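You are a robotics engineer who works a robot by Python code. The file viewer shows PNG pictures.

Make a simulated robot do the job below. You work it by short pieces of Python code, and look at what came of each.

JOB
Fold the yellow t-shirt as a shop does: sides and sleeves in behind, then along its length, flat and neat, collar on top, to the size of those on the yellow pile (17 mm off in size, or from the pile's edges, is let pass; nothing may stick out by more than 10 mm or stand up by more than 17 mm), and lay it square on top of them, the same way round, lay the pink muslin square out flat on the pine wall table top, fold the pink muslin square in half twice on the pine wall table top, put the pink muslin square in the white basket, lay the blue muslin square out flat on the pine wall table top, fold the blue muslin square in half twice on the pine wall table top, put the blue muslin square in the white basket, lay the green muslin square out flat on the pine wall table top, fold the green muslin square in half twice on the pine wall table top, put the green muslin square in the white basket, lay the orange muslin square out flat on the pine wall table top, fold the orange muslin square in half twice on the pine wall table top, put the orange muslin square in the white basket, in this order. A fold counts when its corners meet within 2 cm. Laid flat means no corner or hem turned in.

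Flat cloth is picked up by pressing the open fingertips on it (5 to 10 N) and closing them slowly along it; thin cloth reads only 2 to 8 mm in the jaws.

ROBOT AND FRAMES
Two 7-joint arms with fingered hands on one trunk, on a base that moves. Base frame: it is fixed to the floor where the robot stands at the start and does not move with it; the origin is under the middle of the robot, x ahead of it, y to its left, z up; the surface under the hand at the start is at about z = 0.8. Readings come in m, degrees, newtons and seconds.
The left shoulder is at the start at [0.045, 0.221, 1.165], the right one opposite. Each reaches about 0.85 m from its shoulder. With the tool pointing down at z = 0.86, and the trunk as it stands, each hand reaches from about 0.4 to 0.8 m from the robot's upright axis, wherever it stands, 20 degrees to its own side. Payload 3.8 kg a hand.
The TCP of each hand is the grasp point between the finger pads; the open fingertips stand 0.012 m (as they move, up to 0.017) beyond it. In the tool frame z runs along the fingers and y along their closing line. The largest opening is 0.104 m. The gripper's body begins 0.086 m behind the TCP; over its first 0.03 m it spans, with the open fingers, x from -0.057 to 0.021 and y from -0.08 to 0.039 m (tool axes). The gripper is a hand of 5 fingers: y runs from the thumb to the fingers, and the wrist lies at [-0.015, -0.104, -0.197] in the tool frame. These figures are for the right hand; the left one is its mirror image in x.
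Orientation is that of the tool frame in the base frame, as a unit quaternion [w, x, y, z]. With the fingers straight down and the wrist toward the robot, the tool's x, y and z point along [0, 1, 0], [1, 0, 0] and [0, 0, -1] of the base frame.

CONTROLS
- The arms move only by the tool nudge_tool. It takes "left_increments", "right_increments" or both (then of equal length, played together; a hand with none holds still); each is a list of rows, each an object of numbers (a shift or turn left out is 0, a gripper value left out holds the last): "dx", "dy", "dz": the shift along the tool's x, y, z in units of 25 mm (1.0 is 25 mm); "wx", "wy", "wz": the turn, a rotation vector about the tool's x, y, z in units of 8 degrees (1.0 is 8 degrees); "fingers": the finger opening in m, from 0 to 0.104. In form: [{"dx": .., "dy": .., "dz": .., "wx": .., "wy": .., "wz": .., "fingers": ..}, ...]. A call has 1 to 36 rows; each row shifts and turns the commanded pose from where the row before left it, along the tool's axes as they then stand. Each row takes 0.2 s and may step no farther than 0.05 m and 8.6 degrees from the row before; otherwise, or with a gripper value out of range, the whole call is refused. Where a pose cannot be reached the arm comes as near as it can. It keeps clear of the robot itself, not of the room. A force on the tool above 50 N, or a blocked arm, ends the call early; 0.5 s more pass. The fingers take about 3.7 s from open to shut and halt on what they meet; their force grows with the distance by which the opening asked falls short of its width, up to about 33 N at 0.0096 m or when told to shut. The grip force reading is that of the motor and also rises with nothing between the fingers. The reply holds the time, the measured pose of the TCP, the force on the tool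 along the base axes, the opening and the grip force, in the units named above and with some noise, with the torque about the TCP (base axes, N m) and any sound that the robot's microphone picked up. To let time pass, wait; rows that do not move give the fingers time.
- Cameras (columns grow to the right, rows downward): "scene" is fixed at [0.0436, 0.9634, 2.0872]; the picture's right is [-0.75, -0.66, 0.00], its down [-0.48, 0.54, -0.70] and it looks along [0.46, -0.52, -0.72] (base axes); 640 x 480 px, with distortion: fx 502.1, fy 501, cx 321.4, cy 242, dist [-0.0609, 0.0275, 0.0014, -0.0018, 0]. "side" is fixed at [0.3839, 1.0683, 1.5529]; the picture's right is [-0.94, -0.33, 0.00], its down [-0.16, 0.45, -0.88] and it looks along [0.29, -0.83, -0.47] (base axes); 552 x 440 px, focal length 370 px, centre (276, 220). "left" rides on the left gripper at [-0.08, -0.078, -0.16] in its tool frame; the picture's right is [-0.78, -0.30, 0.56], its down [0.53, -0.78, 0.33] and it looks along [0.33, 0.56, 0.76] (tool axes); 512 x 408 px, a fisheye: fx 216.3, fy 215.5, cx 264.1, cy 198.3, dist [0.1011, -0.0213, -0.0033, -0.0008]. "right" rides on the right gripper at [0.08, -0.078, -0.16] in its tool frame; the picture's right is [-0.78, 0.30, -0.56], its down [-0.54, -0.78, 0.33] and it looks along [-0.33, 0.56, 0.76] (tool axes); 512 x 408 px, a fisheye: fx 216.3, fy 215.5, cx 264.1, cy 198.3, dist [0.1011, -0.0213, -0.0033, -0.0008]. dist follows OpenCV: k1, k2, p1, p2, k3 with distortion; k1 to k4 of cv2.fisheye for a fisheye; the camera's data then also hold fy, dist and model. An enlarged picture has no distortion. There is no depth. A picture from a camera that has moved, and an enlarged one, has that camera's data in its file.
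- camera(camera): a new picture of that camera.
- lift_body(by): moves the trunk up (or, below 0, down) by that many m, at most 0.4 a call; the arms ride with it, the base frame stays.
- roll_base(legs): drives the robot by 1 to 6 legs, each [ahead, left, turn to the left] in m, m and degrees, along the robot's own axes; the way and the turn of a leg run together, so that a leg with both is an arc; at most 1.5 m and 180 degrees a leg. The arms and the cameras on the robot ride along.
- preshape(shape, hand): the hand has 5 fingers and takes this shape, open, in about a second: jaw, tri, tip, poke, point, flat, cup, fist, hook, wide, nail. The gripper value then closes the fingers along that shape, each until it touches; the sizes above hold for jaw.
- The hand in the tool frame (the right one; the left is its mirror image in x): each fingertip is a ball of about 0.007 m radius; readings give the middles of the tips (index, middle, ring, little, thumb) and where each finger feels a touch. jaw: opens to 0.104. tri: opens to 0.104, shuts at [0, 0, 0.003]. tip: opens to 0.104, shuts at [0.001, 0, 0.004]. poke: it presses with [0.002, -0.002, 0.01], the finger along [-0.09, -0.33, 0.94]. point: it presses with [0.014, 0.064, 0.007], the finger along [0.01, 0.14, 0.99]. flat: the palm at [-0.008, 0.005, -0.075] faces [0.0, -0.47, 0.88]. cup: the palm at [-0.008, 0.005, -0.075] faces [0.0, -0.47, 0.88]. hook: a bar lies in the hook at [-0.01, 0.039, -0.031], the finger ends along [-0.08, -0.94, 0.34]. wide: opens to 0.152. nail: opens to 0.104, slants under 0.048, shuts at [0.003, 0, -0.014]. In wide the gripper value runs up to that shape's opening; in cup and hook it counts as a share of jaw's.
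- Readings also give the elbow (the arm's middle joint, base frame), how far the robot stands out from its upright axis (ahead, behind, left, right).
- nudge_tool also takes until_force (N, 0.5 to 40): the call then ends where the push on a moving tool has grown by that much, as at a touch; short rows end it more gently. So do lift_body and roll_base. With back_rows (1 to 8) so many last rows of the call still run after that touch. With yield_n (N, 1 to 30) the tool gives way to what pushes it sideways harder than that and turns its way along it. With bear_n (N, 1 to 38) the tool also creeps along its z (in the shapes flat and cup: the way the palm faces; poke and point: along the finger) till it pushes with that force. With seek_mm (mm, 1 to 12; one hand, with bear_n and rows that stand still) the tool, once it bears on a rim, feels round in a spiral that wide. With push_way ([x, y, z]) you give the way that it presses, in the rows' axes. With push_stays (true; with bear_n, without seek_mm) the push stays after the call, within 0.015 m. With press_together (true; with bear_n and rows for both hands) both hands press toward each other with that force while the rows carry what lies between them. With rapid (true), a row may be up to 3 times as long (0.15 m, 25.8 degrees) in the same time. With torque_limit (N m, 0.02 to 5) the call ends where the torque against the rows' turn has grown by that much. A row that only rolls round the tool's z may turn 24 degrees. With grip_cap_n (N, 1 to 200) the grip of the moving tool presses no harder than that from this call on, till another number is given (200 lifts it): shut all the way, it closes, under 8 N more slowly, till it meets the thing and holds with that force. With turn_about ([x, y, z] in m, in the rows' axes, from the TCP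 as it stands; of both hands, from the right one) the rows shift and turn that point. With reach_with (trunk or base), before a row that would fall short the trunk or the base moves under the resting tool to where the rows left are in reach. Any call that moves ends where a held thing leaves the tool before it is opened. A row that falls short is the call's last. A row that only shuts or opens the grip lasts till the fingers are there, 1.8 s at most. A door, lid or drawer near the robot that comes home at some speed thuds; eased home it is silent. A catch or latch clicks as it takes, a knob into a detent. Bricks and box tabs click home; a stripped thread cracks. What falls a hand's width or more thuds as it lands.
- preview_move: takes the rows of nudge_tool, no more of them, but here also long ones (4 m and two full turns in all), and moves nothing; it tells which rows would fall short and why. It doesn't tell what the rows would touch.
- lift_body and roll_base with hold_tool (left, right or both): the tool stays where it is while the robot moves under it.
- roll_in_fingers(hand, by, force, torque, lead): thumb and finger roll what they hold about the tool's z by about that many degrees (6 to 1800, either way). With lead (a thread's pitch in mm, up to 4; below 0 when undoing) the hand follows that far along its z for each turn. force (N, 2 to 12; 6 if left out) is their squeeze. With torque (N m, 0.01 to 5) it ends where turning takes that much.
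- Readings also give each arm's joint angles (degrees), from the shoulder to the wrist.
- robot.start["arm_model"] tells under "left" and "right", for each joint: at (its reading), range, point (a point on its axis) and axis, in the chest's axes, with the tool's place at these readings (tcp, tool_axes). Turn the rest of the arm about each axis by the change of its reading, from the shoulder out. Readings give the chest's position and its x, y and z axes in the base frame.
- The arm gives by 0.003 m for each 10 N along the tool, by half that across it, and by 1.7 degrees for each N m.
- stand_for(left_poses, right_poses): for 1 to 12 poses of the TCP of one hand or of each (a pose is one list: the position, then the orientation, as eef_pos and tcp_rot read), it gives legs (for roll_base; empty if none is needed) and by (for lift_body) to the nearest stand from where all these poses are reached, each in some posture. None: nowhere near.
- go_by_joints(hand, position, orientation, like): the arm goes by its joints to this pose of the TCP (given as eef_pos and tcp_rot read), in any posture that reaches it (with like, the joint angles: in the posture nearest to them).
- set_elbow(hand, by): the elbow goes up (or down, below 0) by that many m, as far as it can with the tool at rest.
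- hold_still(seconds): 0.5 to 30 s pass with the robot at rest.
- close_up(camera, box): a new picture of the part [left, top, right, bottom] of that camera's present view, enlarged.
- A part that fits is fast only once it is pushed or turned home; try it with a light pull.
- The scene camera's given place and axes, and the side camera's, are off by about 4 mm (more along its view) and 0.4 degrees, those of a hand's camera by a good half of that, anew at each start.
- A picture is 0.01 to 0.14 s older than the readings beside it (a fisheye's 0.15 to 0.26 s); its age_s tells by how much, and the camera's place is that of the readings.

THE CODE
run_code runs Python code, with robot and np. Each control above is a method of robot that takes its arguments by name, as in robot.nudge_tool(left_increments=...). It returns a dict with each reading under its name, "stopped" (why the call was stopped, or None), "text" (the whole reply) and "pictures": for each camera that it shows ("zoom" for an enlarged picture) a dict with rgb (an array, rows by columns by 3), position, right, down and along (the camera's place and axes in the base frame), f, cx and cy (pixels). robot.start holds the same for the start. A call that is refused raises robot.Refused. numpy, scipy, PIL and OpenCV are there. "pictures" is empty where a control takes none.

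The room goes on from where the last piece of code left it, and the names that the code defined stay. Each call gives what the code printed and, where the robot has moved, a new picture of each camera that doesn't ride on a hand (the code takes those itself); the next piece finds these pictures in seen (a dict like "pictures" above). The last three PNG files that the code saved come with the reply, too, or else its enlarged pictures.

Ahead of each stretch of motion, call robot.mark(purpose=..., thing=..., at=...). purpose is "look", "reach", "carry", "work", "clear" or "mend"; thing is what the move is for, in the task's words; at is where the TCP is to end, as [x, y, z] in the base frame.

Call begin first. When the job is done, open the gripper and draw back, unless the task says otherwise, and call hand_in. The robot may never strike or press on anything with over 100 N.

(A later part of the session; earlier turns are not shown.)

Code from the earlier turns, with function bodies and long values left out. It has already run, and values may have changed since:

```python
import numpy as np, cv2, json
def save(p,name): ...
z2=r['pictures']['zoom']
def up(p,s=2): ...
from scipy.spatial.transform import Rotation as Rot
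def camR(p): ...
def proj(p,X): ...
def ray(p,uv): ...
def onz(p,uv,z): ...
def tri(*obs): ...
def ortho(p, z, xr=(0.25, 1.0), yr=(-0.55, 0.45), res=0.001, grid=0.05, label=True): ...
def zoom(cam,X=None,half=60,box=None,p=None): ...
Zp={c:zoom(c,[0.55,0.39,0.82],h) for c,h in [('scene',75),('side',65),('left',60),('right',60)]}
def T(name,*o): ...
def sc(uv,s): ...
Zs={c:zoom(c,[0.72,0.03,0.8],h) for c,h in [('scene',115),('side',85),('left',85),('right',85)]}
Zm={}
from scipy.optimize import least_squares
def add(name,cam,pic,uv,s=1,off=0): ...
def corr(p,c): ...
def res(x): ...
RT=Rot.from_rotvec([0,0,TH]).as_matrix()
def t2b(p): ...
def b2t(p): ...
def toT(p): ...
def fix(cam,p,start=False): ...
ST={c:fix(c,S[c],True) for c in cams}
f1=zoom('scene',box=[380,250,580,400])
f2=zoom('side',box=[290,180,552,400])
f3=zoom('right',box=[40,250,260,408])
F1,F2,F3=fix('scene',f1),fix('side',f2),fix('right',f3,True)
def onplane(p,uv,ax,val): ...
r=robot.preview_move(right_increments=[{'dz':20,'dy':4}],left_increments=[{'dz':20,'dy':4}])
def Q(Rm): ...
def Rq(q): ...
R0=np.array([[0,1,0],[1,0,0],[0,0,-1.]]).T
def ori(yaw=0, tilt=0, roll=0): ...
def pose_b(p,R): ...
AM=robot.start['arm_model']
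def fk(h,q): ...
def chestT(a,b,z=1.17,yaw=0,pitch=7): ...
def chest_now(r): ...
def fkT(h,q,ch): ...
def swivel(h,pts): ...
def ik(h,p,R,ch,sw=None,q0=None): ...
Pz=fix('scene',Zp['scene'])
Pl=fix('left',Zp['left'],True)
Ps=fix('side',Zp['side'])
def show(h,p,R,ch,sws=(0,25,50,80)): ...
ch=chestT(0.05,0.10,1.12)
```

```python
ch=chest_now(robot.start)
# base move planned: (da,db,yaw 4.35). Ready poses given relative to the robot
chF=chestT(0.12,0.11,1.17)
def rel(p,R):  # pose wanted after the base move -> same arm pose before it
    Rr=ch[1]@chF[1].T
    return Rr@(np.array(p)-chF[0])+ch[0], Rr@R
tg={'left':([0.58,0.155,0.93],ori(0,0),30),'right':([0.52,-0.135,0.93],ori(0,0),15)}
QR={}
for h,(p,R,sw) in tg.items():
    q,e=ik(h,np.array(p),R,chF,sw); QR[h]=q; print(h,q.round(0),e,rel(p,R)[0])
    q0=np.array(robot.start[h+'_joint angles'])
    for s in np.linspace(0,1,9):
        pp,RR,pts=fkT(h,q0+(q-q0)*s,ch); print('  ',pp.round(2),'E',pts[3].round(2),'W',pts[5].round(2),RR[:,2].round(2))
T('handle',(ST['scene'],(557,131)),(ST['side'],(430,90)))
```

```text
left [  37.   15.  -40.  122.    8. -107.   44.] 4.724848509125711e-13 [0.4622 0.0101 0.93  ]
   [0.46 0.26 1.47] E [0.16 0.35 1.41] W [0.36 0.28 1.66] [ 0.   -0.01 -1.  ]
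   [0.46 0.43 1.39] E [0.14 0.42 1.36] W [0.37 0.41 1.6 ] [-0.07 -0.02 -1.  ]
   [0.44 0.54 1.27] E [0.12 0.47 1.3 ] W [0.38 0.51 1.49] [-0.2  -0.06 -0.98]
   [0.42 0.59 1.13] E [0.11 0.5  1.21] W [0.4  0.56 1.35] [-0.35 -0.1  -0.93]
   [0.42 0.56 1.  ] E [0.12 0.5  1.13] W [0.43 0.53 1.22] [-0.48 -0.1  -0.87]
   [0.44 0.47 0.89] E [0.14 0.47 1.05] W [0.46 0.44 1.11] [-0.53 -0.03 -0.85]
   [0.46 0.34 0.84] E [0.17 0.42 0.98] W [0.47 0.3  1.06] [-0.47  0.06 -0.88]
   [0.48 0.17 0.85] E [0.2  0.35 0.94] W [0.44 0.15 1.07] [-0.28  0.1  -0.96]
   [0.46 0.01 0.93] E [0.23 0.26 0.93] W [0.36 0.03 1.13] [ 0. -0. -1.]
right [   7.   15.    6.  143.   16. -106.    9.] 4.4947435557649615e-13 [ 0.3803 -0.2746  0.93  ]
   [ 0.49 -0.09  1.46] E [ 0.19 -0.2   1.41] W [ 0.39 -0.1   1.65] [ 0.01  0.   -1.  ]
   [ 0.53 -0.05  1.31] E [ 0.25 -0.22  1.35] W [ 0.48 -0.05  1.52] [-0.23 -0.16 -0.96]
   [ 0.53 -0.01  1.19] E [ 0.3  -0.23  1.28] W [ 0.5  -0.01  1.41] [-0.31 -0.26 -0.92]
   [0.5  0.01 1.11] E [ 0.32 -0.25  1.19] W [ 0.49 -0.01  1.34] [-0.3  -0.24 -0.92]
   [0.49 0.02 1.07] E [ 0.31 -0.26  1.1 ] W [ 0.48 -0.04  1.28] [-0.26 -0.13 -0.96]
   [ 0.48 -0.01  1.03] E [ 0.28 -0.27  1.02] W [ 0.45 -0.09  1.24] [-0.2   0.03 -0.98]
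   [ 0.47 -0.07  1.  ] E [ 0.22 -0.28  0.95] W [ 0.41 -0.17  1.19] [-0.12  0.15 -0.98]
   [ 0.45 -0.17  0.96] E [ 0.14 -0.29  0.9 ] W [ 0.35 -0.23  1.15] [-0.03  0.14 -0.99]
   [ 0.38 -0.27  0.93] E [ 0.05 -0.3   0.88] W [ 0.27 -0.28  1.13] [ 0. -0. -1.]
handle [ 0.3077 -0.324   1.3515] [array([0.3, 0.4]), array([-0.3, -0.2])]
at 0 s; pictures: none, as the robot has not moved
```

```python
from scipy.spatial.transform import Slerp
from scipy.interpolate import PchipInterpolator
L,Rr_='left','right'
last=robot.start
LOG=[]
def upd(r):
    global last
    if 'left_eef_pos' in r: last=r; LOG.append({k:v for k,v in r.items() if k not in('pictures','text')})
    return r
def pose(h,r=None):
    r=r or last
    return b2t(r[h+'_eef_pos']), RT.T@Rq(r[h+'_tcp_rot'])
def ypr(R):
    M=R@R0.T; e=Rot.from_matrix(M).as_euler('ZXY',degrees=True); return np.array([e[0],-e[2],e[1]])
def status(r=None):
    r=r or last
    if r.get('stopped'): print('STOPPED',r['stopped'])
    ch=chest_now(r); bx=r['robot x, y, heading']
    print('t',r['time'],'base',b2t([bx[0],bx[1],0])[:2].round(3),round(bx[2]-4.35,2),'chest z',round(ch[0][2],3))
    for h in(L,Rr_):
        p,R=pose(h,r); _,_,pts=fkT(h,r[h+'_joint angles'],ch)
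        print(' ',h,p.round(4),'ytr',ypr(R).round(1),'w',r[h+'_width'],'g',r[h+'_gripper_force'],'F',b2t(r[h+'_force']).round(1),'E',b2t(r[h+'_elbow']).round(2),'sw%.0f'%swivel(h,pts),np.round(r[h+'_joint angles']).astype(int))
def mark(purpose,thing,at): robot.mark(purpose=purpose,thing=thing,at=[float(v) for v in t2b(at)])
def path(h,wps,n,ease=True,ts=None,start=None):
    # wps: list of (pos,R or None,fingers or None); returns n poses along a smooth curve
    p0,Rs=start or pose(h); P=[p0]; Rl=[Rs]; F=[last[h+'_width']]
    for w in wps:
        P.append(np.array(w[0],float) if w[0] is not None else P[-1]); Rl.append(w[1] if len(w)>1 and w[1] is not None else Rl[-1]); F.append(w[2] if len(w)>2 and w[2] is not None else F[-1])
    P=np.array(P)
    if ts is None:
        d=[max(np.linalg.norm(P[i+1]-P[i]),Rot.from_matrix(Rl[i+1]@Rl[i].T).magnitude()*0.25,1e-4) for i in range(len(P)-1)]
        ts=np.r_[0,np.cumsum(d)]/np.sum(d)
    else: ts=np.r_[0,ts]
    u=np.arange(1,n+1)/n
    if ease: u=0.35*u+0.65*(1-np.cos(np.pi*u))/2
    u=np.clip(u,0,1)
    pp=PchipInterpolator(ts,P)(u); RR=Slerp(ts,Rot.from_matrix(Rl))(np.clip(u,ts[0],ts[-1])).as_matrix(); ff=np.interp(u,ts,F)
    usef=any(len(w)>2 and w[2] is not None for w in wps)
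    return [(pp[i],RR[i],float(ff[i]) if usef else None) for i in range(n)]
def rows(h,ps,start=None):
    p,R=start or pose(h); out=[]
    for pp,RR,f in ps:
        d=R.T@(pp-p)/0.025; w=np.degrees(Rot.from_matrix(R.T@RR).as_rotvec())/8
        row=dict(zip(['dx','dy','dz','wx','wy','wz'],[float(v) for v in np.r_[d,w]]))
        if f is not None: row['fingers']=float(np.clip(f,0,0.104))
        out.append(row); p,R=pp,RR
    return out
def okrows(rw,vs,vr): return all(np.linalg.norm([r['dx'],r['dy'],r['dz']])*0.025<=vs and np.linalg.norm([r['wx'],r['wy'],r['wz']])*8<=vr for r in rw)
def plan(left=None,right=None,n=None,vs=0.04,vr=8.0,ease=True,ts=None):
    W={h:w for h,w in((L,left),(Rr_,right)) if w}
    for k in range(n or 2,120):
        out={h+'_increments':rows(h,path(h,w,k,ease,ts)) for h,w in W.items()}
        if all(okrows(v,vs,vr) for v in out.values()): return out
    raise Exception('too long')
def preview(pl):
    t=robot.preview_move(**{k:v[:36] for k,v in pl.items()})['text']
    return '\n'.join(l for l in t.split('\n') if 'fingertips at' not in l)
def run(pl,**kw):
    n=len(next(iter(pl.values())))
    for i in range(0,n,36):
        r=upd(robot.nudge_tool(**{k:v[i:i+36] for k,v in pl.items()},**kw))
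        if r['stopped']: break
    return r
def move(left=None,right=None,n=None,vs=0.04,vr=8.0,ease=True,ts=None,check=True,quiet=False,**kw):
    pl=plan(left,right,n,vs,vr,ease,ts)
    if check:
        t=preview(pl)
        if 'every row is in reach' not in t: print(t); raise Exception('out of reach')
    r=run(pl,**kw)
    if not quiet or r['stopped']: status()
    return r
def base_now():
    bx=last['robot x, y, heading']; return np.r_[b2t([bx[0],bx[1],0])[:2],bx[2]-4.35]
def base_to(a,b,yaw=0,**kw):
    c=base_now(); d=np.array([a,b])-c[:2]; dy=yaw-c[2]; t=np.radians(c[2]+dy/2)
    leg=[float(d[0]*np.cos(t)+d[1]*np.sin(t)),float(-d[0]*np.sin(t)+d[1]*np.cos(t)),float(dy)]
    r=upd(robot.roll_base(legs=[leg],**kw)); status(); return r
mark('reach','yellow t-shirt',[0.58,0.15,0.9])
r=base_to(0.09,0.12,0)
print(r['text'])
pl=plan(left=[([0.58,0.22,1.05],ori(),0.05)],right=[([0.56,-0.02,1.05],ori(),0.05)])
print(len(pl['left_increments']),preview(pl))
```

```text
t 2.0 base [0.093 0.119] 0.15 chest z 1.17
  left [0.5282 0.4108 1.4655] ytr [ 0.1 -0.  -0.6] w 0.1036 g 0.0 F [-0.3 -0.4  0. ] E [0.22 0.48 1.41] sw99 [ -10  146   61   52  118 -102   15]
  right [0.5854 0.0665 1.4558] ytr [-0.1  0.3 -0. ] w 0.1036 g 0.1 F [-0.4  0.  -0.2] E [ 0.29 -0.07  1.41] sw124 [ 155   -1 -104   26  112 -102   27]
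time: 2.0
left_eef_pos: [0.4955, 0.4497, 1.4655]
left_tcp_rot: [0.004, 0.679, 0.734, -0.004]
left_force: [-0.3, -0.4, 0.0]
left_ft_torque: [0.04, -0.05, 0.02]
left_width: 0.1036
left_gripper_force: 0.0
left_shape: jaw
left_fingertips: [[-0.0064, 0.0584, 0.0028], [0.0101, 0.0601, 0.0034], [0.0282, 0.0601, -0.0003], [0.0426, 0.0567, -0.0194], [0.0, -0.0595, 0.0022]]
left_joint angles: [-10.3, 146.3, 61.4, 52.4, 117.9, -102.2, 14.7]
left_elbow: [0.1859, 0.4961, 1.4069]
right_eef_pos: [0.5787, 0.1107, 1.4558]
right_tcp_rot: [0.002, 0.681, 0.733, 0.002]
right_force: [-0.4, 0.0, -0.2]
right_ft_torque: [0.01, -0.07, -0.01]
right_width: 0.1036
right_gripper_force: 0.1
right_shape: jaw
right_fingertips: [[0.0062, 0.0577, 0.0036], [-0.0106, 0.0583, 0.0034], [-0.028, 0.0589, 0.0001], [-0.0435, 0.0562, -0.019], [0.0006, -0.0598, 0.0024]]
right_joint angles: [154.9, -1.2, -104.0, 25.8, 111.7, -102.5, 27.0]
right_elbow: [0.2992, -0.0451, 1.408]
trunk travel left (down, up): [-0.242, 0.214]
robot x, y, heading: [0.0836, 0.1262, 4.5]
stands out: [0.57, 0.38, 0.43, 0.36]
chest position: [0.0845, 0.1255, 1.1699]
chest axes: [[0.9896, 0.0769, -0.1213], [-0.0774, 0.997, 0.0004], [0.121, 0.009, 0.9926]]
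16 every row is in reach
at 2 s; pictures: scene, side
```

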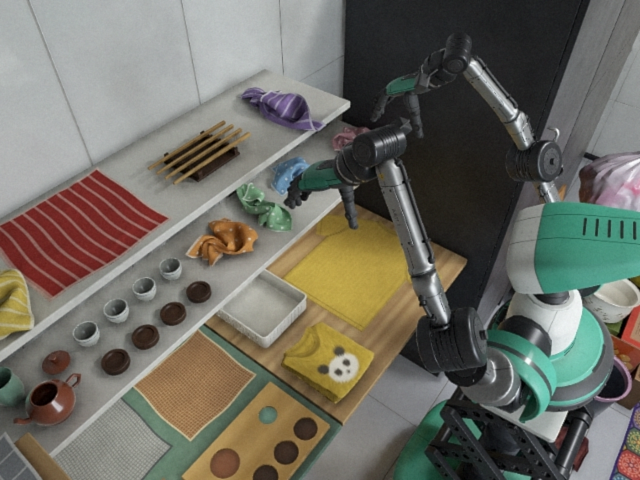

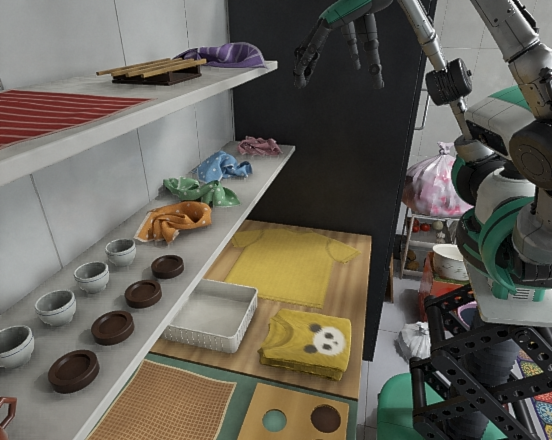

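```python
def jplan(h,p,R,sw,n=9,verbose=True,q0=None):
    ch=chest_now(last); q,e=ik(h,np.array(p),R,ch,sw,q0)
    if verbose:
        print(h,q.round(0),round(e,2)); qs=np.array(last[h+'_joint angles'])
        for s in np.linspace(0,1,n):
            pp,RR,pts=fkT(h,qs+(q-qs)*s,ch); print('  ',pp.round(2),'E',pts[3].round(2),'W',pts[5].round(2),RR[:,2].round(2))
    return q
qr=jplan('right',[0.51,-0.125,0.90],ori(),12)
ql=jplan('left',[0.585,0.16,0.93],ori(),35)
```

```text
right [   6.   12.    5.  137.   12. -100.    5.] 0.0
   [0.59 0.07 1.46] E [ 0.29 -0.07  1.41] W [0.48 0.05 1.65] [ 0.01  0.   -1.  ]
   [0.63 0.11 1.31] E [ 0.36 -0.07  1.35] W [0.57 0.11 1.52] [-0.2  -0.18 -0.96]
   [0.62 0.15 1.19] E [ 0.4  -0.08  1.28] W [0.6  0.15 1.41] [-0.27 -0.27 -0.92]
   [0.6  0.18 1.11] E [ 0.43 -0.09  1.19] W [0.59 0.16 1.33] [-0.26 -0.25 -0.93]
   [0.58 0.19 1.06] E [ 0.42 -0.11  1.1 ] W [0.57 0.13 1.27] [-0.23 -0.13 -0.96]
   [0.58 0.16 1.02] E [ 0.39 -0.12  1.02] W [0.56 0.07 1.22] [-0.19  0.04 -0.98]
   [0.58 0.1  0.98] E [ 0.33 -0.13  0.95] W [ 0.53 -0.    1.17] [-0.12  0.16 -0.98]
   [ 0.57 -0.    0.94] E [ 0.25 -0.15  0.9 ] W [ 0.48 -0.08  1.13] [-0.03  0.16 -0.99]
   [ 0.51 -0.13  0.9 ] E [ 0.16 -0.16  0.88] W [ 0.41 -0.14  1.1 ] [-0. -0. -1.]
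left [  44.   16.  -42.  114.   13. -103.   46.] 0.0
   [0.53 0.41 1.47] E [0.22 0.48 1.41] W [0.42 0.43 1.66] [ 0.   -0.01 -1.  ]
   [0.51 0.58 1.4 ] E [0.19 0.55 1.36] W [0.41 0.56 1.6 ] [-0.04 -0.04 -1.  ]
   [0.48 0.7  1.29] E [0.16 0.6  1.3 ] W [0.42 0.67 1.5 ] [-0.14 -0.11 -0.98]
   [0.46 0.75 1.15] E [0.16 0.63 1.22] W [0.44 0.72 1.37] [-0.27 -0.18 -0.95]
   [0.47 0.72 1.01] E [0.17 0.63 1.13] W [0.47 0.7  1.23] [-0.39 -0.2  -0.9 ]
   [0.5  0.64 0.9 ] E [0.2  0.6  1.06] W [0.52 0.62 1.13] [-0.47 -0.15 -0.87]
   [0.55 0.5  0.85] E [0.24 0.55 1.  ] W [0.55 0.48 1.07] [-0.44 -0.05 -0.9 ]
   [0.59 0.33 0.86] E [0.28 0.49 0.96] W [0.54 0.32 1.08] [-0.28  0.02 -0.96]
   [0.59 0.16 0.93] E [0.32 0.4  0.95] W [0.48 0.17 1.13] [-0. -0. -1.]
at 2 s; pictures: none, as the robot has not moved
```

```python
def goj(h,p,R,q):
    r=upd(robot.go_by_joints(hand=h,position=[float(v) for v in t2b(p)],orientation=[float(v) for v in Q(RT@R)],like=[float(v) for v in q])); status(); return r
mark('reach','yellow t-shirt',[0.51,-0.125,0.9])
goj('right',[0.51,-0.125,0.90],ori(),qr)
mark('reach','yellow t-shirt',[0.585,0.16,0.9])
move(left=[([0.585,0.16,0.90],ori(),0.05)])
print(last['left_fingertips'])
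```

```text
t 6.9 base [0.093 0.119] 0.15 chest z 1.169
  left [0.5283 0.411  1.4653] ytr [ 0.1 -0.  -0.6] w 0.1036 g 0.0 F [-0.2  0.  -0.1] E [0.22 0.48 1.41] sw99 [ -10  146   62   52  118 -102   15]
  right [ 0.5099 -0.1253  0.8996] ytr [ 0.1  0.2 -0. ] w 0.1036 g 0.1 F [-0.1  0.2  0.3] E [ 0.16 -0.24  0.91] sw29 [  5  28   1 138  22 -95  19]
left hand would fall short: row 21, 22 (row 21: joint 1, 2 at its end (1 is at the shoulder); short by 0.007 m and 0.0 degrees; another posture of the arm reaches the last pose; with reach_with the robot looks for a place from which the rows are in reach)
Traceback (most recent call last):
  File "code15", line 7, in <module>
    move(left=[([0.585,0.16,0.90],ori(),0.05)])
    ~~~~^^^^^^^^^^^^^^^^^^^^^^^^^^^^^^^^^^^^^^^
  File "code13", line 69, in move
    if 'every row is in reach' not in t: print(t); raise Exception('out of reach')
                                                   ^^^^^^^^^^^^^^^^^^^^^^^^^^^^^^^
Exception: out of reach
at 7 s; pictures: scene, side
```

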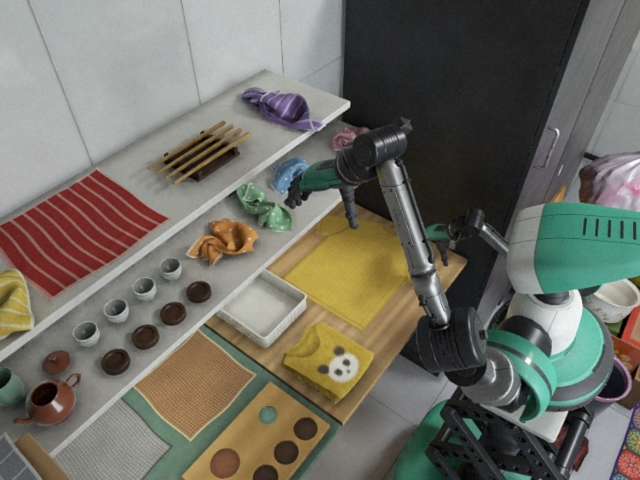

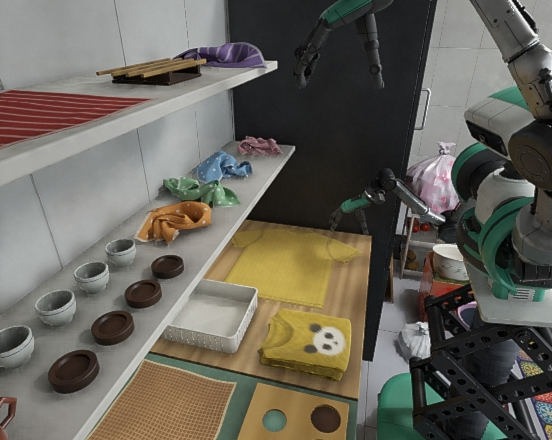

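```python
ql=jplan('left',[0.585,0.17,0.96],ori(),35,verbose=False)
goj('left',[0.585,0.17,0.96],ori(),ql)
def cam(c): return fix(c,robot.camera(camera=c)['pictures'][c])
pl_,pr_=cam('left'),cam('right')
save(np.hstack([up(pl_,1.6),up(pr_,1.6)]),'a.png')
```

```text
t 11.5 base [0.093 0.119] 0.15 chest z 1.17
  left [0.5853 0.1693 0.9598] ytr [ 0.1 -0.2  0.1] w 0.1039 g 0.2 F [-0.1  0.1  0. ] E [0.35 0.43 0.98] sw44 [  52   22  -45  116   22 -105   51]
  right [ 0.5103 -0.1251  0.8995] ytr [ 0.1  0.2 -0. ] w 0.1036 g 0.1 F [-0.1 -0.3  0. ] E [ 0.16 -0.24  0.91] sw29 [  5  28   1 137  22 -95  19]
at 11 s; pictures: scene, side, a.png
```

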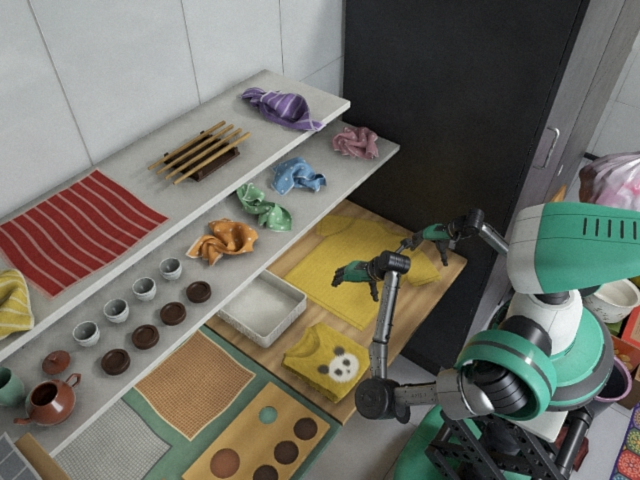

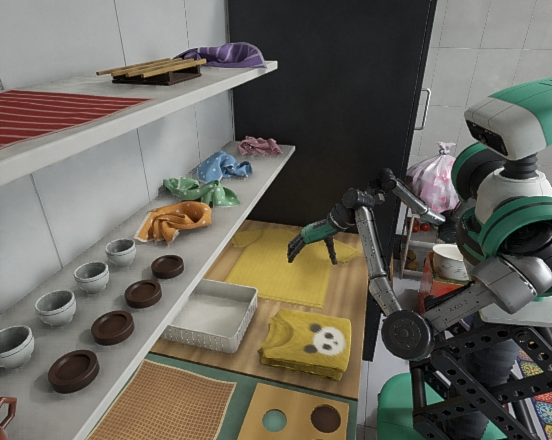

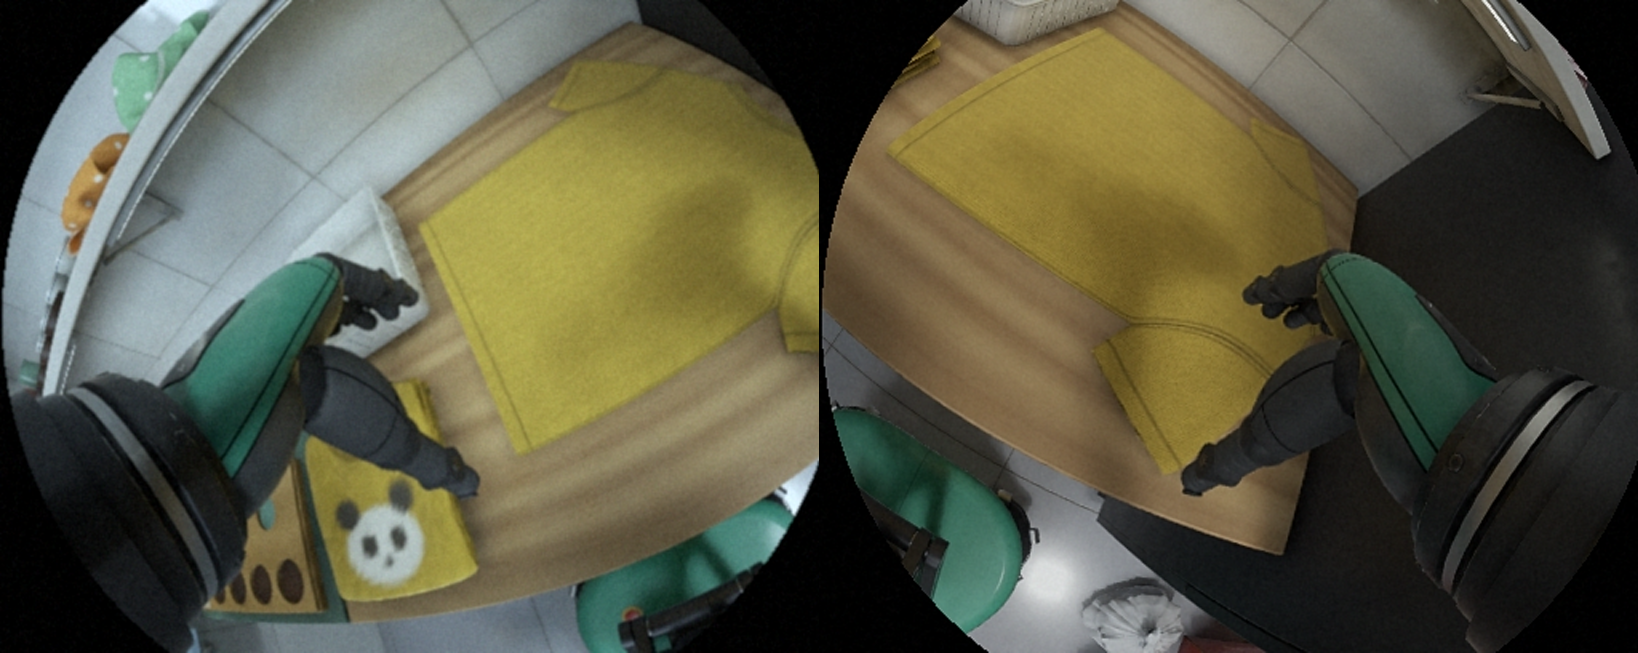

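```python
def zm(c,X=None,half=60,box=None):
    if box is None:
        p=cam(c); u,v=proj(p,np.array(X,float)); H,W=p['rgb'].shape[:2]
        hw=half; hh=half*H/W
        u=np.clip(u,hw,W-hw); v=np.clip(v,hh,H-hh); box=[int(u-hw),int(v-hh),int(u+hw),int(v+hh)]
    return fix(c,robot.close_up(camera=c,box=box)['pictures']['zoom'])
print('L hemN',onz(pl_,sc((520,454),1.6),0.804),'hemF',onz(pl_,sc((419,226),1.6),0.804))
print('R hemN',onz(pr_,sc((888-819,152),1.6),0.804),'slNB',onz(pr_,sc((1093-819,351),1.6),0.804),'slNT',onz(pr_,sc((1166-819,476),1.6),0.804),'tab',onz(pr_,sc((1283-819,555),1.6),0.80))
save(np.hstack([ortho(p,0.804,(0.40,1.02),(-0.32,0.28),0.0008,0.05) for p in(pl_,pr_)]),'a.png')
save(np.hstack([up(pl_['rgb'][0:230,0:200] if 0 else {'rgb':pl_['rgb'][0:230,0:230]},4),up({'rgb':pr_['rgb'][0:230,300:512]},4)]),'b.png')
```

```text
L hemN [0.5476 0.1867 0.804 ] hemF [0.8694 0.1848 0.804 ]
R hemN [0.5492 0.1899 0.804 ] slNB [ 0.5127 -0.0542  0.804 ] slNT [ 0.4551 -0.1459  0.804 ] tab [ 0.4269 -0.2813  0.8   ]
at 11 s; pictures: a.png, b.png
```

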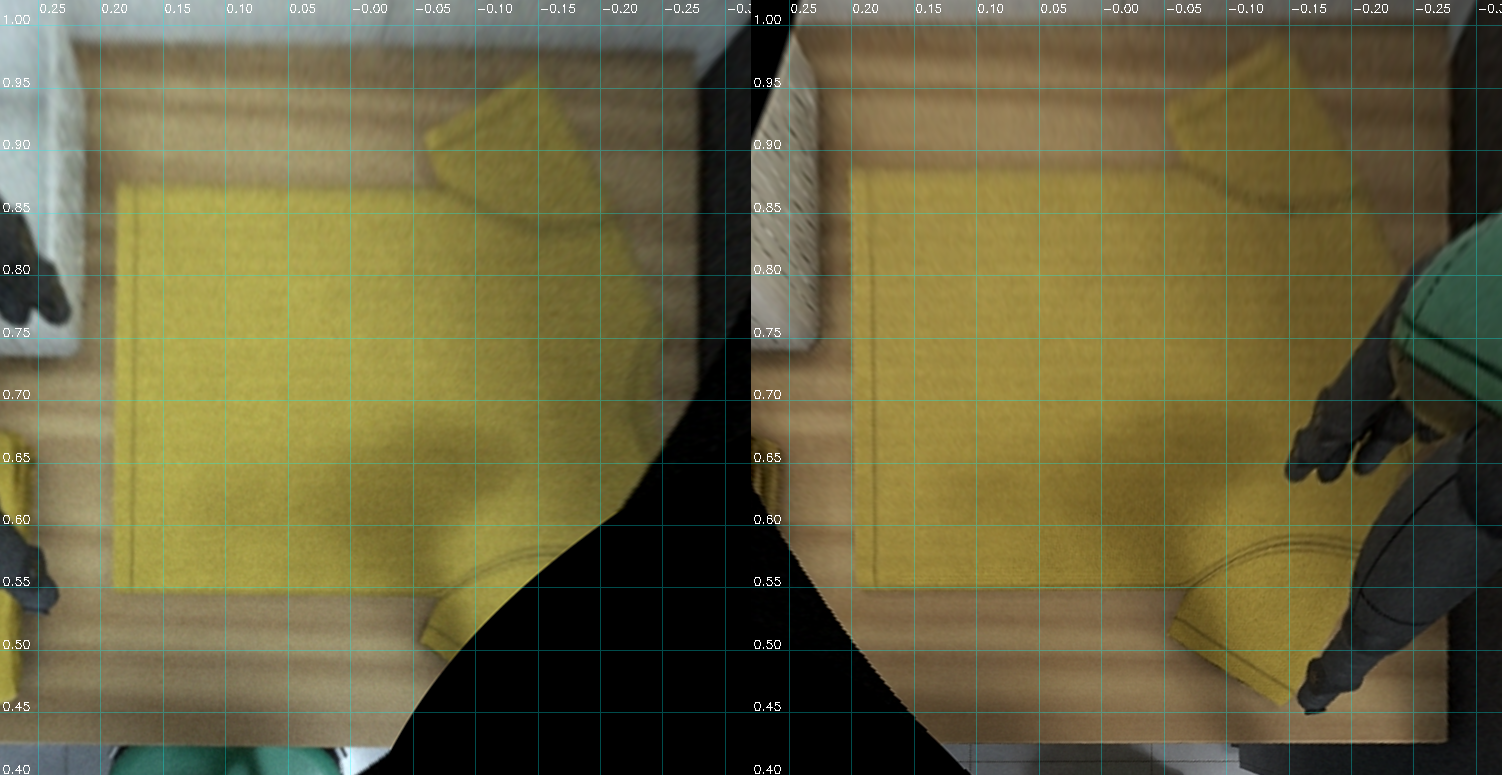

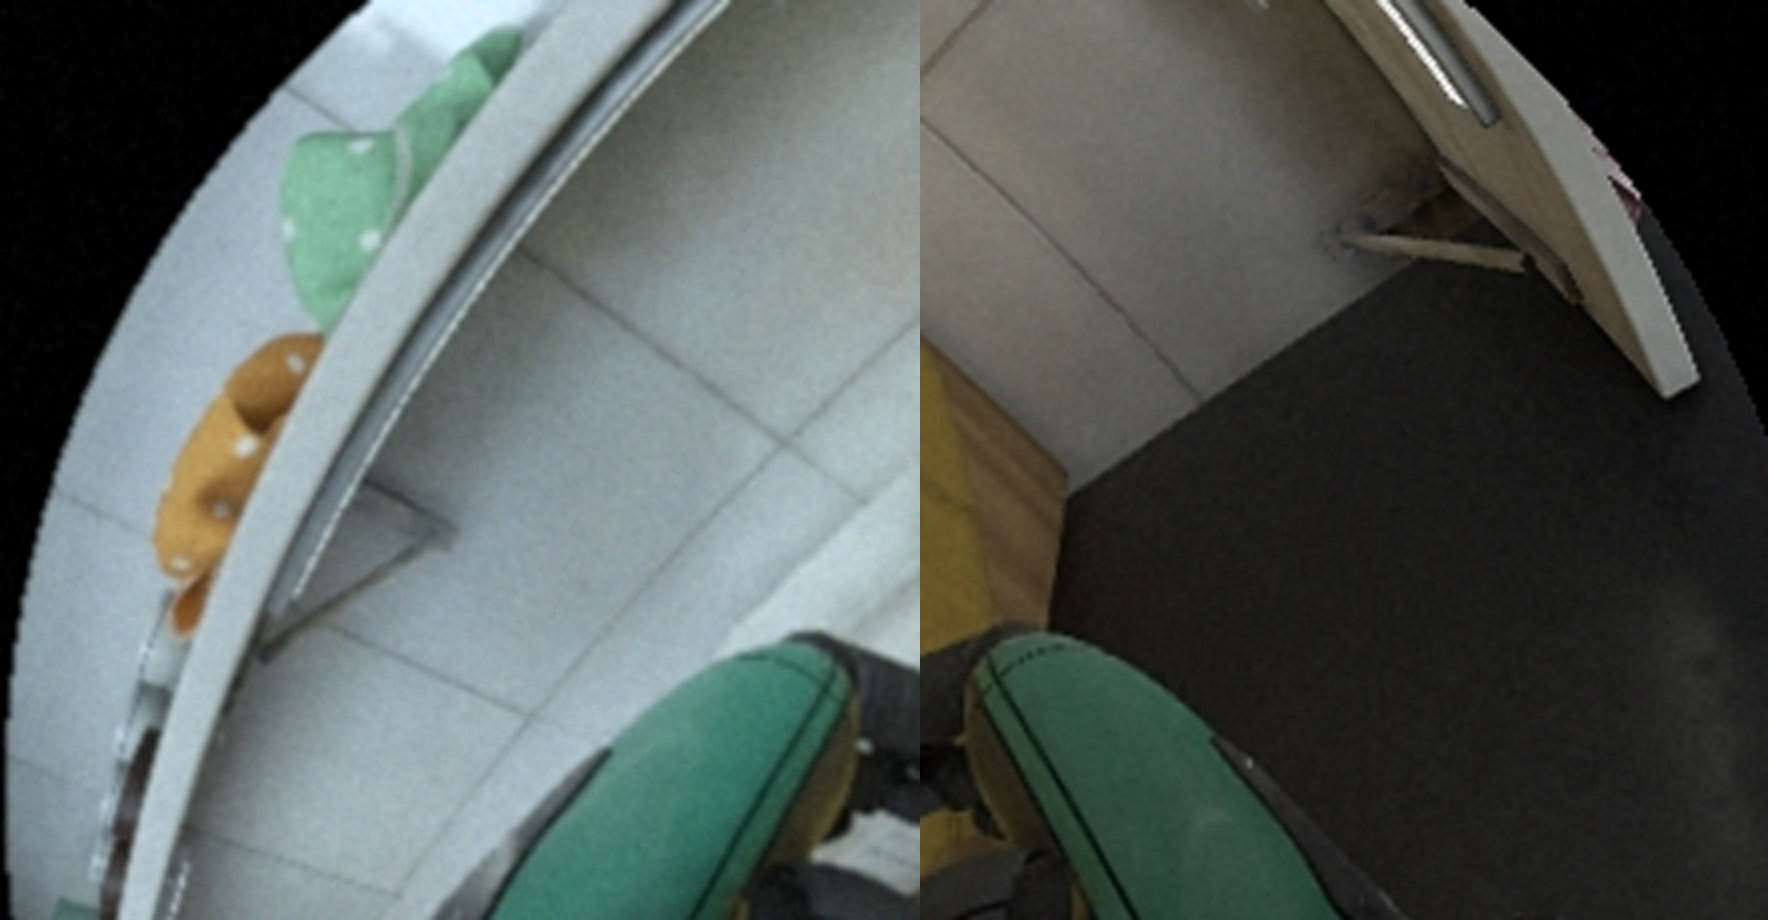

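```python
print('bracket wall',onplane(pr_,(300+(1345-920)/4,240/4),0,1.003),'bracket top',onplane(pr_,(300+(1525-920)/4,265/4),2,1.11),'shelf corner under',onplane(pr_,(300+(1665-920)/4,398/4),1,-0.278))
mark('reach','yellow t-shirt',[0.5785,0.16,0.818])
move(left=[([0.5785,0.160,0.835],ori(),0.034)],right=[([0.497,-0.135,0.835],ori(),0.036)],n=13)
print(last['left_fingertips'],last['right_fingertips'])
def tips(h,r=None):
    r=r or last; p,R=pose(h,r); return np.array(r[h+'_fingertips'])@R.T+p
print(tips(L),tips(Rr_))
zl=zm('left',[0.575,0.16,0.81],80); zr=zm('right',[0.5,-0.135,0.81],80)
save(np.hstack([up(zl,1.6),up(zr,1.6)]),'a.png')
```

```text
bracket wall [ 1.003  -0.2587  1.0506] bracket top [ 0.8031 -0.2346  1.11  ] shelf corner under [ 0.7432 -0.278   1.1279]
t 14.5 base [0.093 0.119] 0.15 chest z 1.17
  left [0.5788 0.1607 0.8346] ytr [ 0.1  0.4 -0.1] w 0.0347 g 0.0 F [ 0.   0.1 -0.1] E [0.3  0.44 0.94] sw43 [ 40  25 -52 111  11 -89  55]
  right [ 0.4963 -0.1352  0.8359] ytr [-0.1  0.1  0.1] w 0.035 g 0.1 F [-0.2 -0.1  0. ] E [ 0.1  -0.24  0.91] sw30 [ -7  27   3 135  19 -82  18]
[[-0.0062, 0.0223, 0.0033], [0.0104, 0.0246, 0.004], [0.0268, 0.0249, -0.0006], [0.0427, 0.0266, -0.0117], [-0.0001, -0.024, 0.0027]] [[0.0058, 0.0237, 0.0042], [-0.0106, 0.025, 0.0044], [-0.0269, 0.0257, -0.0004], [-0.0424, 0.0277, -0.0119], [-0.0002, -0.0251, 0.0034]]
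[[0.6011 0.1545 0.8315]
 [0.6034 0.1711 0.8308]
 [0.6036 0.1875 0.8353]
 [0.6052 0.2034 0.8464]
 [0.5548 0.1605 0.8317]] [[ 0.52   -0.1295  0.8317]
 [ 0.5213 -0.1459  0.8315]
 [ 0.5219 -0.1622  0.8363]
 [ 0.5239 -0.1777  0.8478]
 [ 0.4712 -0.1354  0.8325]]
at 14 s; pictures: scene, side, a.png
```

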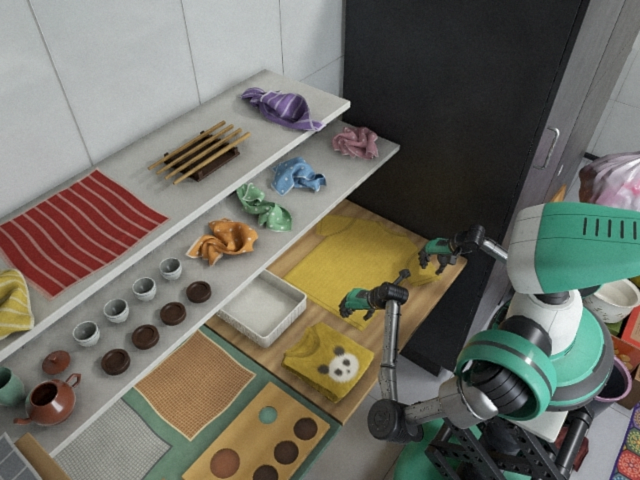

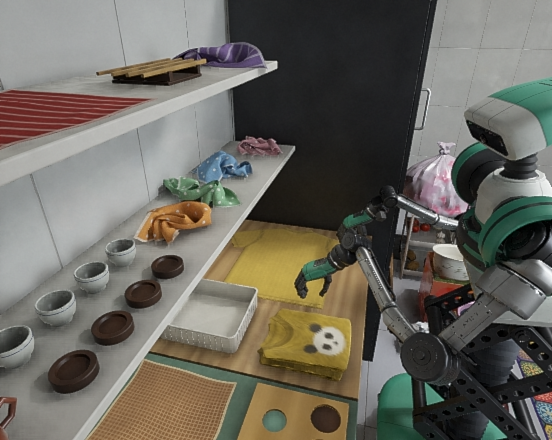

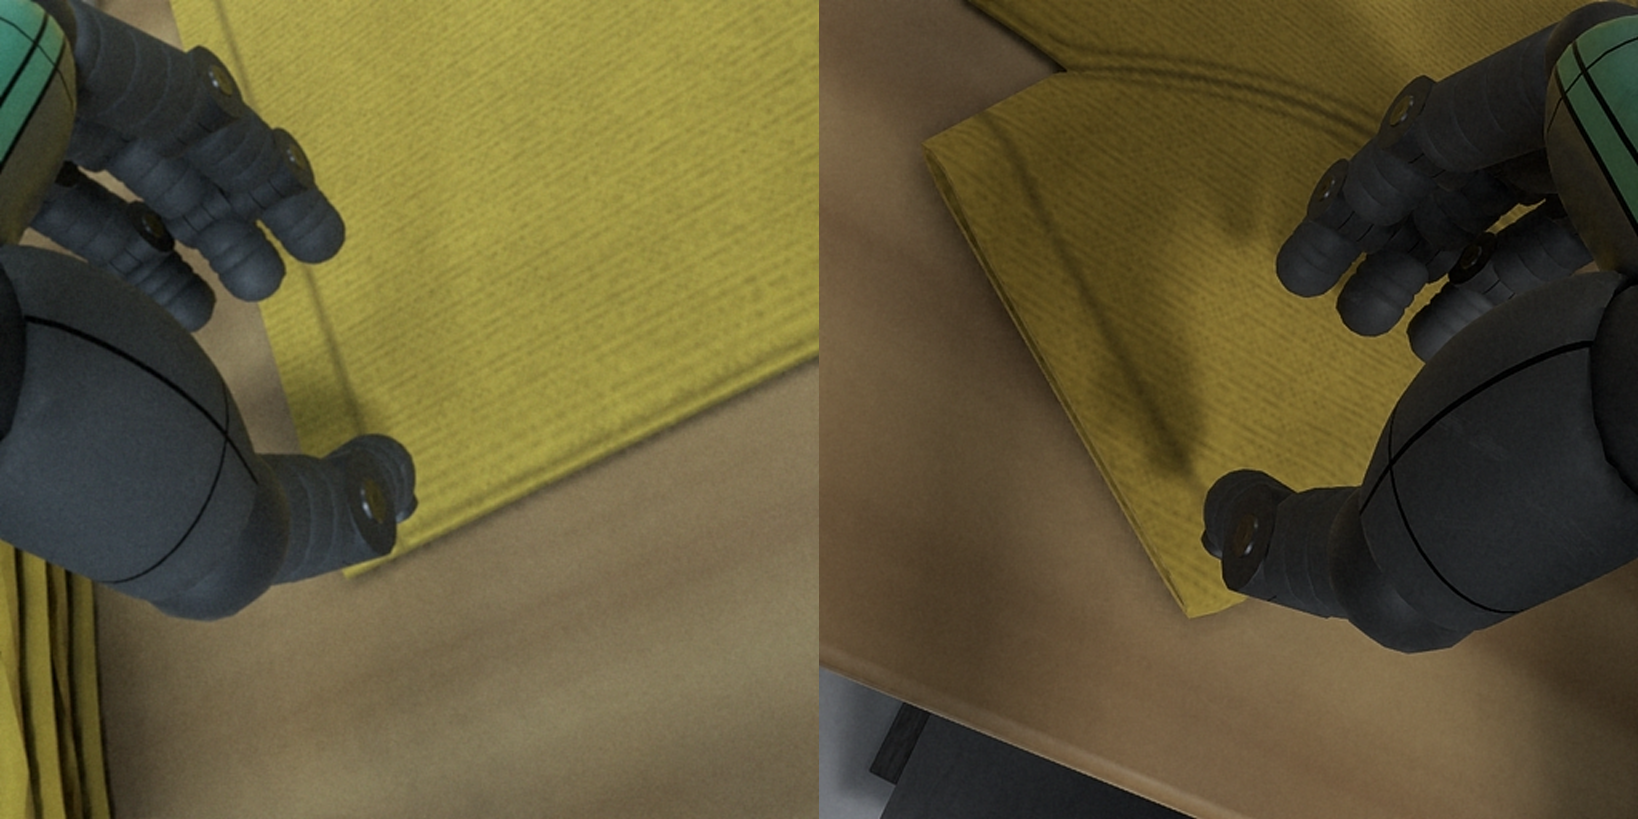

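```python
print('hem corner',onz(zl,sc((347,578),1.6),0.804),'sleeve tip',onz(zr,sc((1191-819,618),1.6),0.804))
mark('reach','yellow t-shirt',[0.5785,0.16,0.812])
pl=plan(left=[([0.5785,0.161,0.818],ori(0,0.8))],right=[([0.497,-0.135,0.818],ori(0,1.0))],n=3)
for k in pl: pl[k]+=[{}]*4
r=run(pl,bear_n=7); status(); print(r['text'])
zl=zm('left',[0.575,0.16,0.81],70); zr=zm('right',[0.5,-0.135,0.81],70)
save(np.hstack([up(zl,1.6),up(zr,1.6)]),'a.png')
```

```text
hem corner [0.5457 0.1882 0.804 ] sleeve tip [ 0.4548 -0.1443  0.804 ]
t 16.2 base [0.093 0.119] 0.15 chest z 1.17
  left [0.5785 0.1607 0.8112] ytr [-0.4  0.6 -0. ] w 0.0329 g 0.1 F [-0.   0.8  8. ] E [0.29 0.44 0.94] sw43 [ 38  25 -53 109   9 -85  56]
  right [ 0.4965 -0.1342  0.8148] ytr [-0.2  0.9 -0.1] w 0.0364 g 0.1 F [-0.2 -0.8  6.6] E [ 0.09 -0.23  0.91] sw30 [ -9  26   2 133  17 -77  17]
time: 16.2
left_eef_pos: [0.5646, 0.2041, 0.8112]
left_tcp_rot: [0.004, 0.682, 0.731, 0.004]
left_force: [-0.1, 0.8, 8.0]
left_mean force: [-0.17, 0.42, 8.02]
left_ft_torque: [0.0, 0.17, -0.02]
left_width: 0.0329
left_gripper_force: 0.1
left_shape: jaw
left_fingertips: [[-0.0054, 0.0239, 0.0035], [0.0123, 0.0239, 0.0041], [0.0268, 0.0249, -0.0006], [0.0427, 0.0266, -0.0117], [0.0011, -0.0237, 0.0027]]
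left_joint angles: [38.2, 24.9, -53.4, 109.0, 9.4, -84.8, 55.5]
left_elbow: [0.256, 0.462, 0.9388]
right_eef_pos: [0.5053, -0.0962, 0.8148]
right_tcp_rot: [0.006, 0.681, 0.732, 0.005]
right_force: [-0.1, -0.8, 6.6]
right_mean force: [-0.17, -0.84, 9.67]
right_ft_torque: [0.0, 0.03, 0.04]
right_width: 0.0364
right_gripper_force: 0.1
right_shape: jaw
right_fingertips: [[0.006, 0.0256, 0.0035], [-0.0106, 0.025, 0.0044], [-0.0269, 0.0257, -0.0004], [-0.0424, 0.0277, -0.0119], [-0.0002, -0.0265, 0.0023]]
right_joint angles: [-9.2, 26.3, 1.6, 133.0, 16.7, -77.0, 17.1]
right_elbow: [0.1072, -0.225, 0.9061]
left joints allow a turn about the tool's z of: [220.0, -70.0]
right joints allow a turn about the tool's z of: [90.0, -220.0]
trunk travel left (down, up): [-0.242, 0.214]
robot x, y, heading: [0.0834, 0.126, 4.5]
stands out: [0.55, 0.38, 0.4, 0.42]
chest position: [0.083, 0.1257, 1.1698]
chest axes: [[0.9898, 0.0768, -0.1203], [-0.0774, 0.997, -0.0002], [0.1199, 0.0095, 0.9927]]
at 17 s; pictures: scene, side, a.png
```

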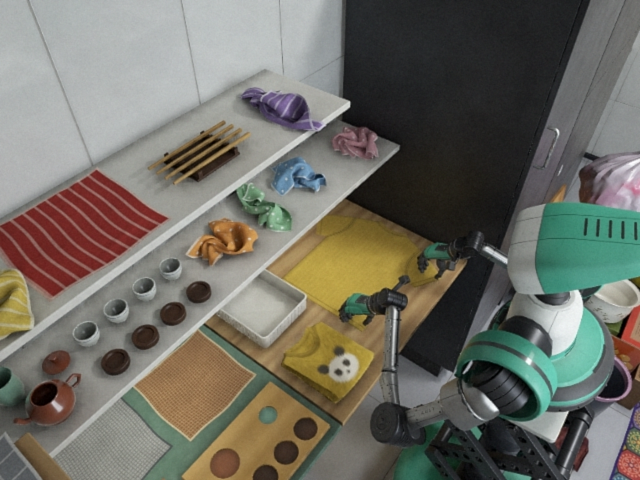

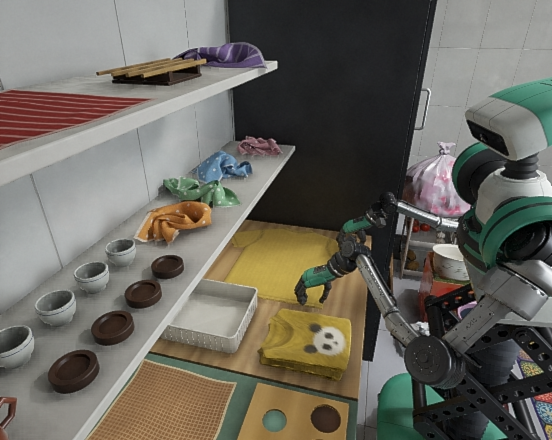

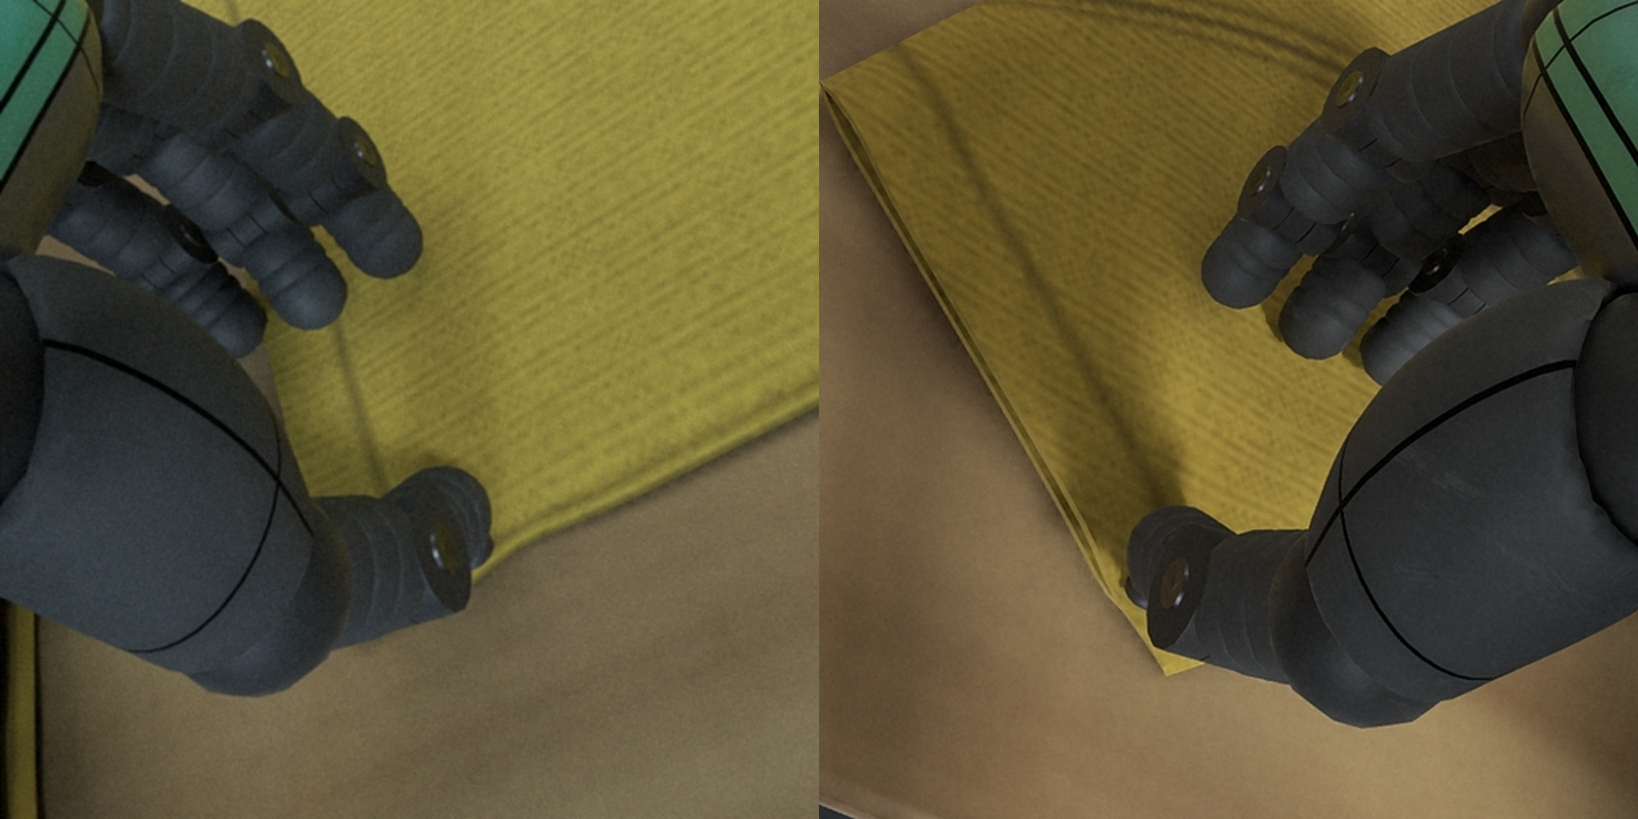

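```python
def close_rows(w0,side,n=7,stop=0.007):
    # side=+1: the fingers stay and the thumb travels; -1: the thumb stays; 0: both travel
    ws=np.linspace(w0,0.0,n+1); out=[]
    for i in range(n):
        d=(max(ws[i],stop)-max(ws[i+1],stop))/2
        out.append({'dy':float(side*d/0.025),'fingers':float(ws[i+1])})
    return out+[{'fingers':0.0}]*3
mark('work','yellow t-shirt',[0.591,0.16,0.812])
r=run({'left_increments':close_rows(0.034,1),'right_increments':close_rows(0.036,1)},bear_n=6); status()
print([ (k,v) for k,v in r.items() if 'touch' in k or 'feel' in k or 'tips' in k])
zl=zm('left',[0.58,0.16,0.81],70); zr=zm('right',[0.5,-0.135,0.81],70)
save(np.hstack([up(zl,1.6),up(zr,1.6)]),'a.png')
```

```text
t 19.6 base [0.093 0.119] 0.15 chest z 1.17
  left [0.5919 0.1606 0.811 ] ytr [-0.4  1.2 -0.1] w 0.0032 g 33.0 F [-0.9  1.6  8.7] E [0.29 0.44 0.94] sw43 [ 39  24 -53 106  10 -83  55]
  right [ 0.5111 -0.1343  0.8144] ytr [-0.1  1.  -0.1] w 0.0049 g 32.8 F [-0.7  0.6  6.9] E [ 0.1  -0.23  0.9 ] sw30 [ -6  26   0 130  17 -77  17]
[('left_fingertips', [[-0.007, 0.0121, 0.0037], [0.0114, 0.0085, 0.0034], [0.0266, 0.0039, -0.0002], [0.0429, 0.0063, -0.0118], [-0.0022, 0.0057, -0.0033]]), ('right_fingertips', [[0.006, 0.0113, 0.0037], [-0.011, 0.0094, 0.0047], [-0.0268, 0.0051, -0.0004], [-0.0428, 0.0059, -0.0124], [0.0001, 0.0027, -0.0029]])]
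at 20 s; pictures: scene, side, a.png
```

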